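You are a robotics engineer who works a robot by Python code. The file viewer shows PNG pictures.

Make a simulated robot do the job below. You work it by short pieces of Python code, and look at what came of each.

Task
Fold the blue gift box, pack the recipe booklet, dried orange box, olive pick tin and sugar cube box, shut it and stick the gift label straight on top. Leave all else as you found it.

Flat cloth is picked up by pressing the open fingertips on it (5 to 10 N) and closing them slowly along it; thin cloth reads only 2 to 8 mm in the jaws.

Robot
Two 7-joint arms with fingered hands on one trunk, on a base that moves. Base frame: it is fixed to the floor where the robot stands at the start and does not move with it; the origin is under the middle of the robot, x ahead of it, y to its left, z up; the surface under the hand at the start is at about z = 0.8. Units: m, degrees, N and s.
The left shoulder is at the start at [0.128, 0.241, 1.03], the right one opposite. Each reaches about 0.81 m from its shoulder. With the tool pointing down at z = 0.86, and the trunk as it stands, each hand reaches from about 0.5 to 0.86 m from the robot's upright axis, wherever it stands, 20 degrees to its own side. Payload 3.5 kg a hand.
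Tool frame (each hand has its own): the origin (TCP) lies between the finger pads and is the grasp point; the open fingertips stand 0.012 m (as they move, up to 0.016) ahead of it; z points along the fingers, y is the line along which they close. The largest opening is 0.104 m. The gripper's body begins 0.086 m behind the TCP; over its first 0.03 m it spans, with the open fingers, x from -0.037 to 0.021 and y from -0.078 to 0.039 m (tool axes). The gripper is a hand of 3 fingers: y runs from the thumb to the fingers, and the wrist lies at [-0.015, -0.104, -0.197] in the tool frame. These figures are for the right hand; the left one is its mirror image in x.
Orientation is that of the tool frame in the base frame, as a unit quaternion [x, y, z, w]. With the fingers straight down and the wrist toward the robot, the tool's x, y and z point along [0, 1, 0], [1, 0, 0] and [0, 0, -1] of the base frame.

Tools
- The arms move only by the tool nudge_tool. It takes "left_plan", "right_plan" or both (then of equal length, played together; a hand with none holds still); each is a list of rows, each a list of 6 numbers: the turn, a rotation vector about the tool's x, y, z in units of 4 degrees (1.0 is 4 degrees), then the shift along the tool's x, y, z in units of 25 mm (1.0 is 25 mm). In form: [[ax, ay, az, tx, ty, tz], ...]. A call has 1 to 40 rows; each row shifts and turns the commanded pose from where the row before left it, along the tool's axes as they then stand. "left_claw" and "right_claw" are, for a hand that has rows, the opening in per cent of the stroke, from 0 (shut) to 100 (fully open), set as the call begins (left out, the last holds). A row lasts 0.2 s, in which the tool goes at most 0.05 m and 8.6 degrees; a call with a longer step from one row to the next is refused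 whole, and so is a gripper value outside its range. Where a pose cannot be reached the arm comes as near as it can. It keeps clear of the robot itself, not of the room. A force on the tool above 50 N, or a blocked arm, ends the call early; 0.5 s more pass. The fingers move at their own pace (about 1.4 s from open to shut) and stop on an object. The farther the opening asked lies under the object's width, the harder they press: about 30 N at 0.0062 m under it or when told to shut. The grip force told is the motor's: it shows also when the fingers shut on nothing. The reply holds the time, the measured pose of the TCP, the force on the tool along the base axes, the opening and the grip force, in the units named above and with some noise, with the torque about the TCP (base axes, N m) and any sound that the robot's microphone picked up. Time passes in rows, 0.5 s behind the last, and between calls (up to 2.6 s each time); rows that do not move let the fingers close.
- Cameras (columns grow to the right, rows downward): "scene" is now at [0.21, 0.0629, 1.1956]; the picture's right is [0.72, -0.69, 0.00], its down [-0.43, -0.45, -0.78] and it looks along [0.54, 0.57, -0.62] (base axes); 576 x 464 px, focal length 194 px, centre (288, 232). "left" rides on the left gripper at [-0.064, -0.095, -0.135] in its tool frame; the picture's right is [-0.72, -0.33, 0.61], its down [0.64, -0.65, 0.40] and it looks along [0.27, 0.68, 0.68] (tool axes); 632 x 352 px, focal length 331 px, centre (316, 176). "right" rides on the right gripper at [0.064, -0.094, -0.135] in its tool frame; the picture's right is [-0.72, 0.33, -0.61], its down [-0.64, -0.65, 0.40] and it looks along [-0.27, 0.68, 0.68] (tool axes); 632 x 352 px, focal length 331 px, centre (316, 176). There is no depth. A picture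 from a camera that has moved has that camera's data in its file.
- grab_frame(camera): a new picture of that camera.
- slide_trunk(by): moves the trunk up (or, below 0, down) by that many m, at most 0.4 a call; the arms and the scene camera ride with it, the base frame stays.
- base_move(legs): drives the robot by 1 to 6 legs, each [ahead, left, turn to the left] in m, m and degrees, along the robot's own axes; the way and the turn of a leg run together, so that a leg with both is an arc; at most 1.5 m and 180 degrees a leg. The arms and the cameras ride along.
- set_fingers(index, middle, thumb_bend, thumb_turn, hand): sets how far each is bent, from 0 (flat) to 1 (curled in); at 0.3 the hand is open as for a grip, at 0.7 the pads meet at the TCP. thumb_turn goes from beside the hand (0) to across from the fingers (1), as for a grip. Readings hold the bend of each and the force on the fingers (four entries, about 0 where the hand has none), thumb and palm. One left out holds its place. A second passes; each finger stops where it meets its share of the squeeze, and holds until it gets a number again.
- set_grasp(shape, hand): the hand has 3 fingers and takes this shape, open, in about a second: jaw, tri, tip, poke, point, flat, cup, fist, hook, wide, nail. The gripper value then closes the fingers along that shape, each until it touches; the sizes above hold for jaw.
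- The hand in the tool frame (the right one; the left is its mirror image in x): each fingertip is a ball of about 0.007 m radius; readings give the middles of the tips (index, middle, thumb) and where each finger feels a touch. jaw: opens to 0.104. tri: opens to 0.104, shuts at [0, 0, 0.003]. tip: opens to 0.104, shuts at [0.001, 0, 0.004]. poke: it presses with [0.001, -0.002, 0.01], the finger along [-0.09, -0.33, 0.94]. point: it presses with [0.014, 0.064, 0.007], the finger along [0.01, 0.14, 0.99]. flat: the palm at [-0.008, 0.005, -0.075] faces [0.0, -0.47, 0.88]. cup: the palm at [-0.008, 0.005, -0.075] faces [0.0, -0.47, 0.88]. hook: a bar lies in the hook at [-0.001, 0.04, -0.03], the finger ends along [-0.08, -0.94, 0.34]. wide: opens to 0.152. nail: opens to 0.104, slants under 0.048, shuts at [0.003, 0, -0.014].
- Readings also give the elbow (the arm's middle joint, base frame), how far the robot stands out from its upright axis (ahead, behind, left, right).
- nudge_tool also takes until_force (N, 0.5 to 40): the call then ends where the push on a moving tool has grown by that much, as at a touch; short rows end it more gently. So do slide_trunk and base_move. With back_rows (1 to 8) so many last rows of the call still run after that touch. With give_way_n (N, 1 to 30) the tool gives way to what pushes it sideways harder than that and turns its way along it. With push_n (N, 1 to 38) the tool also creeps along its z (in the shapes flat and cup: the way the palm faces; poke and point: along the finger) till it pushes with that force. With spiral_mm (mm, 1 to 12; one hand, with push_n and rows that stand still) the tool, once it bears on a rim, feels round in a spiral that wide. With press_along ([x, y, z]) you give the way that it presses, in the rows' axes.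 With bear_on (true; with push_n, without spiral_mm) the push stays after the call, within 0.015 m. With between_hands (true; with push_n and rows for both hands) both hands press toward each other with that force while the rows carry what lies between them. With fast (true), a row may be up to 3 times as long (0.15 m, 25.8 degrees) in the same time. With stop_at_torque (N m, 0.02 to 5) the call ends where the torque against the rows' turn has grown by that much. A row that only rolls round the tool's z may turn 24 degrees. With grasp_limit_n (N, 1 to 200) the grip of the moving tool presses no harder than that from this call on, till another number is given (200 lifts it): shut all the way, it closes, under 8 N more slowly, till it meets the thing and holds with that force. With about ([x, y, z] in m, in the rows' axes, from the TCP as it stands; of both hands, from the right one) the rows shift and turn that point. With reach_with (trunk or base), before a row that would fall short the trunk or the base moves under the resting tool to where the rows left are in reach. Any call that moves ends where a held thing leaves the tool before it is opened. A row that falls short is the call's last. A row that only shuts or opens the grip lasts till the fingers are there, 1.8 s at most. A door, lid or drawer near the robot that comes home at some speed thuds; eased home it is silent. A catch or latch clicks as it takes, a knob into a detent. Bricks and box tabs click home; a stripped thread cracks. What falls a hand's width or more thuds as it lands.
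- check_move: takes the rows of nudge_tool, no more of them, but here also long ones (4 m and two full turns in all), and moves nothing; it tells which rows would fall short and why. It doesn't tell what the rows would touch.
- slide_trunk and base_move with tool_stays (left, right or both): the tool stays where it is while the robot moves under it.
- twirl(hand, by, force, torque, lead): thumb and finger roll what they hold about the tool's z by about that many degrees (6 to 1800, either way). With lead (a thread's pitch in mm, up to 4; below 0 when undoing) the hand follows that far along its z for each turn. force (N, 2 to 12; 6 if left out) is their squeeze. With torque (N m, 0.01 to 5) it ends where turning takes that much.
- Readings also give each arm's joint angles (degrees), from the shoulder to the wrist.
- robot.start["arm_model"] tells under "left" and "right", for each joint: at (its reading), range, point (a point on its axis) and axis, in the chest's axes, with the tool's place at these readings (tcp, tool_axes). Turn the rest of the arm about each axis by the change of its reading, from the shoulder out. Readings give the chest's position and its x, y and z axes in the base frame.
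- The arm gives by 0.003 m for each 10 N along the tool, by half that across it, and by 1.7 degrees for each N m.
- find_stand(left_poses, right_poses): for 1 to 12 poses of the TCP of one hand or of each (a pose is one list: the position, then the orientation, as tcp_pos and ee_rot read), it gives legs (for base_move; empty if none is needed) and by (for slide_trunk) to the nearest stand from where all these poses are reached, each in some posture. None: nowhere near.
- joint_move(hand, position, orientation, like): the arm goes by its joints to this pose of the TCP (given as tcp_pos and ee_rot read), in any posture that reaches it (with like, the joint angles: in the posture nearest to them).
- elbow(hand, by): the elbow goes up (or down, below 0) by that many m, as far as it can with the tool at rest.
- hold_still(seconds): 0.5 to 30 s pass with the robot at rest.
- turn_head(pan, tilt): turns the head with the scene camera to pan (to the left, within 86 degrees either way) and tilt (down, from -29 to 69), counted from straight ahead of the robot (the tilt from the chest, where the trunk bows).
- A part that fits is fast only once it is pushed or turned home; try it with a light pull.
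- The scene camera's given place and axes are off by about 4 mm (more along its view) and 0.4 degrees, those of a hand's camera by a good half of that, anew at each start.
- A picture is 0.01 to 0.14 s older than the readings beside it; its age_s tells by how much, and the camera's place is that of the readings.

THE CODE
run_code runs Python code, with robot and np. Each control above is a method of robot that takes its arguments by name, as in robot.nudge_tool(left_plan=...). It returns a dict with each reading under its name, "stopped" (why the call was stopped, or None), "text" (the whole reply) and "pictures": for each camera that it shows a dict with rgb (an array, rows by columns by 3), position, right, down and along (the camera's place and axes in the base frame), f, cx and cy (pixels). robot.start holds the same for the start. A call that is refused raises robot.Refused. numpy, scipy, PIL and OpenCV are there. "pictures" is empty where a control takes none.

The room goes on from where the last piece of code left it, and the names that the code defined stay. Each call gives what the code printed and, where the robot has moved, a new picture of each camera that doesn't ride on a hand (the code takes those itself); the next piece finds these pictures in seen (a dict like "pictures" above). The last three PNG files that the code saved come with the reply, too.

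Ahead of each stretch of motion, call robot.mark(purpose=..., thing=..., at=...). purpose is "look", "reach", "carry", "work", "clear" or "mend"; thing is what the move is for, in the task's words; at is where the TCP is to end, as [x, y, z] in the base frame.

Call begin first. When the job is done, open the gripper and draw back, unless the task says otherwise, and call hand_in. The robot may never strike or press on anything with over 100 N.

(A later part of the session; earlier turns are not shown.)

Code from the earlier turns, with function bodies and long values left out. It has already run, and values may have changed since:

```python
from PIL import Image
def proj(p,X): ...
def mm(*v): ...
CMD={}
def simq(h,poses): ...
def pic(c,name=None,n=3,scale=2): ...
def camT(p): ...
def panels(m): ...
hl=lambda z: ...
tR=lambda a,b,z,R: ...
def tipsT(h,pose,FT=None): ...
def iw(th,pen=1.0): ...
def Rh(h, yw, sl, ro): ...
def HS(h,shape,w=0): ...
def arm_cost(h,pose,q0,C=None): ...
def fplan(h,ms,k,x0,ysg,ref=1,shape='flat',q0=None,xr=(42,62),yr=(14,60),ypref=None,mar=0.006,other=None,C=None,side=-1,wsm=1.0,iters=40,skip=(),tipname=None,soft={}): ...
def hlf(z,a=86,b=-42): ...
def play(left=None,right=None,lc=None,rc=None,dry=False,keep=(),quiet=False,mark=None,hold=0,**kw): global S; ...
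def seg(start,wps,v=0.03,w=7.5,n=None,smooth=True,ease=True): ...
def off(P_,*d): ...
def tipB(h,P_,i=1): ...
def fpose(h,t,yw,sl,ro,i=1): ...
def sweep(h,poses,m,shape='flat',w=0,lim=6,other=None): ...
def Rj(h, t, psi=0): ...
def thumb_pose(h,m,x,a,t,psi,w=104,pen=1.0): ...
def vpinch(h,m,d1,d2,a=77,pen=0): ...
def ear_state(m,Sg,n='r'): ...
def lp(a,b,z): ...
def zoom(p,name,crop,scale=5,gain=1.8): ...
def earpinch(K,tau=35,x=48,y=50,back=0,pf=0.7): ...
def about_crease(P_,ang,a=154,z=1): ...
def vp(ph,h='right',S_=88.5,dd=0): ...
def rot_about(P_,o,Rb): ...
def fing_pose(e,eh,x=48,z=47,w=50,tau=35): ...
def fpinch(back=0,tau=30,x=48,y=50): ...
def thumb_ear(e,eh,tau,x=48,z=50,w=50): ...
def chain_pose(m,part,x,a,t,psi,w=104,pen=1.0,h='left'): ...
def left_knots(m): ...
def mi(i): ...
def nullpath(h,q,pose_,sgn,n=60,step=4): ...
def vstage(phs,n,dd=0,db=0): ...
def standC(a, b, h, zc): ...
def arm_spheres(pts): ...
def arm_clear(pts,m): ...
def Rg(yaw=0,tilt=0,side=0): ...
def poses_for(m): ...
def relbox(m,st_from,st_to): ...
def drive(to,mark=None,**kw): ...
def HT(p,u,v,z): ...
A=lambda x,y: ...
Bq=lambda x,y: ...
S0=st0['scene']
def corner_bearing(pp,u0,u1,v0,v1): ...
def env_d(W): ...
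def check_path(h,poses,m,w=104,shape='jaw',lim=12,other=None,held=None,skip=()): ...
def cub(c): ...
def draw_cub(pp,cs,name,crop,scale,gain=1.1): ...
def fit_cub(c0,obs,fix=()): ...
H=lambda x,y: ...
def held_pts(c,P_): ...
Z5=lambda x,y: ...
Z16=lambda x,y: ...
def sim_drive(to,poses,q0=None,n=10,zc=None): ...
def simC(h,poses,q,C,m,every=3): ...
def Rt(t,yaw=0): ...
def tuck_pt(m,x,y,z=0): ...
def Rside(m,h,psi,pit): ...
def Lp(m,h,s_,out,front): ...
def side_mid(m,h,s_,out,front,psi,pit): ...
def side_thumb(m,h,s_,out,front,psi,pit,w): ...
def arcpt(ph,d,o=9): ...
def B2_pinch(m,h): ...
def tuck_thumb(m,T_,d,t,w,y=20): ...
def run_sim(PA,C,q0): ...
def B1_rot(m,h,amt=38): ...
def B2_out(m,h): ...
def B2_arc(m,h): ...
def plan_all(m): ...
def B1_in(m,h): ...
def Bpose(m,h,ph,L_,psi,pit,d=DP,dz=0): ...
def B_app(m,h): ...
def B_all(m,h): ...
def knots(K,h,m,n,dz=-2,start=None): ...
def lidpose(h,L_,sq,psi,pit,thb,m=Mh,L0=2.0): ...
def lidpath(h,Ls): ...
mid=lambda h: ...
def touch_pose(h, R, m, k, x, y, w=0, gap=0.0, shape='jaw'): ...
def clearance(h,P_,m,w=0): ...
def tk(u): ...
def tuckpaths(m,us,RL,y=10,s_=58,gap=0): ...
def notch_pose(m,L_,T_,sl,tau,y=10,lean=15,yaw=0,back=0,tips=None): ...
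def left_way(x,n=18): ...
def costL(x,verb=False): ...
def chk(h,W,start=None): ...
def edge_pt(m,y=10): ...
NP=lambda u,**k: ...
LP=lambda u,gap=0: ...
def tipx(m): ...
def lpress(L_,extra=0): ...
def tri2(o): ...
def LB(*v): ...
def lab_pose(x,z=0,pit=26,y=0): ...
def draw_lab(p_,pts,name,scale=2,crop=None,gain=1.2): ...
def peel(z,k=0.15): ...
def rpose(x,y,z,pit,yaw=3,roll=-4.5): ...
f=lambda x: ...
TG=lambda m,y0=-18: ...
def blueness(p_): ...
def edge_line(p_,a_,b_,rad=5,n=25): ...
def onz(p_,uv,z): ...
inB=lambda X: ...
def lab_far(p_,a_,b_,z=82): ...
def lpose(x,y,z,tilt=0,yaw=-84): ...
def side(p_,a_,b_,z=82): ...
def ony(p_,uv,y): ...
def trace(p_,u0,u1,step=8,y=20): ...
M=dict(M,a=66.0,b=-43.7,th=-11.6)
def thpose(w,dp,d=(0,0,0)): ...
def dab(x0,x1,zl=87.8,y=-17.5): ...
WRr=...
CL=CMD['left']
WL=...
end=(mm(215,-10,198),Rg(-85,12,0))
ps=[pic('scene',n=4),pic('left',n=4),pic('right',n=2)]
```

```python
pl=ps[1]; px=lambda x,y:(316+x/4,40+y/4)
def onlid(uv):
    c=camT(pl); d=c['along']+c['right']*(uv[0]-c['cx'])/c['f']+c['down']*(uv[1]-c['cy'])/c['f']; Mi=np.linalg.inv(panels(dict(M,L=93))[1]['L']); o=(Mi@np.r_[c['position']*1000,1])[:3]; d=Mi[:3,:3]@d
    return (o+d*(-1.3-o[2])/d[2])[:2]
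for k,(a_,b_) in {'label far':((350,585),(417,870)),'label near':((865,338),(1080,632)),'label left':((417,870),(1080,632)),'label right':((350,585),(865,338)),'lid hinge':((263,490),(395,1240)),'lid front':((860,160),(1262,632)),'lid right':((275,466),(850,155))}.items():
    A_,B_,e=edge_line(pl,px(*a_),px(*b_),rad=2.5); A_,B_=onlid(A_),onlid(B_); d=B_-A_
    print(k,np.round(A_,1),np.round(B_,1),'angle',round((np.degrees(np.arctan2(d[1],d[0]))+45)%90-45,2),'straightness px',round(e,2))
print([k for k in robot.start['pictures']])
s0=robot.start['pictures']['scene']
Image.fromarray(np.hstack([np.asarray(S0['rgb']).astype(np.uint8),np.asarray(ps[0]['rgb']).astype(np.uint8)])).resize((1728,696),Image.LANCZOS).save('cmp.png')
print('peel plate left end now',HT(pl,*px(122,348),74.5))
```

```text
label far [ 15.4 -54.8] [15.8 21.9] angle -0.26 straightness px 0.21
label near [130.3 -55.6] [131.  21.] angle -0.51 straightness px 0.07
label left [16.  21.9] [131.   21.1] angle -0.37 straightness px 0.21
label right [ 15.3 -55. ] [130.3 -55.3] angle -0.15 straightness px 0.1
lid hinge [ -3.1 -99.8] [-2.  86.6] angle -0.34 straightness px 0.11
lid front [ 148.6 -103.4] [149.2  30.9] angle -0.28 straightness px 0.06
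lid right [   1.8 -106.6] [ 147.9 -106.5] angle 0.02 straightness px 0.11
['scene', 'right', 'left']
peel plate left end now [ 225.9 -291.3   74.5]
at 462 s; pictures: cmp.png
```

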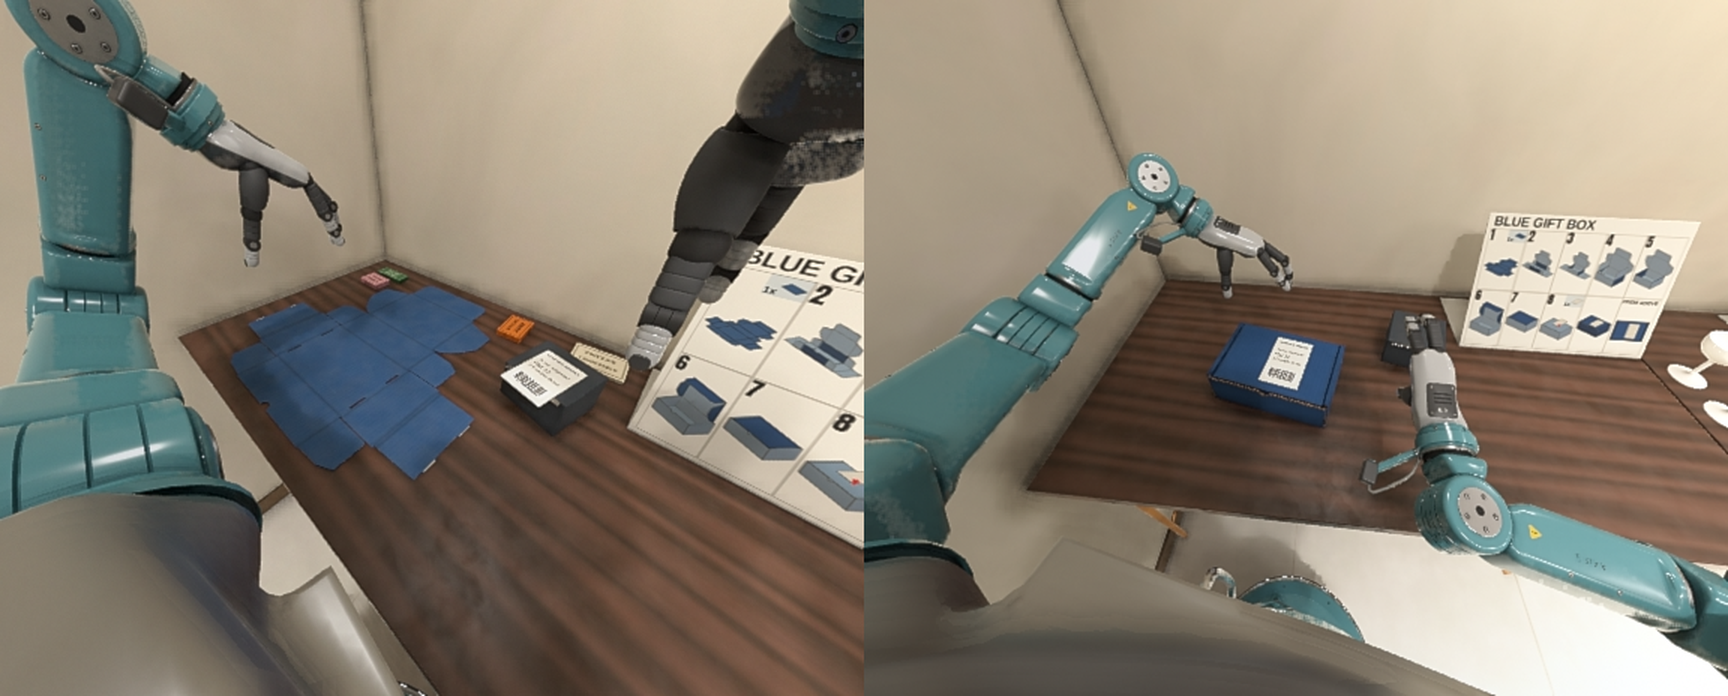

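Request:
hand_in()

```text
Handed in.
```

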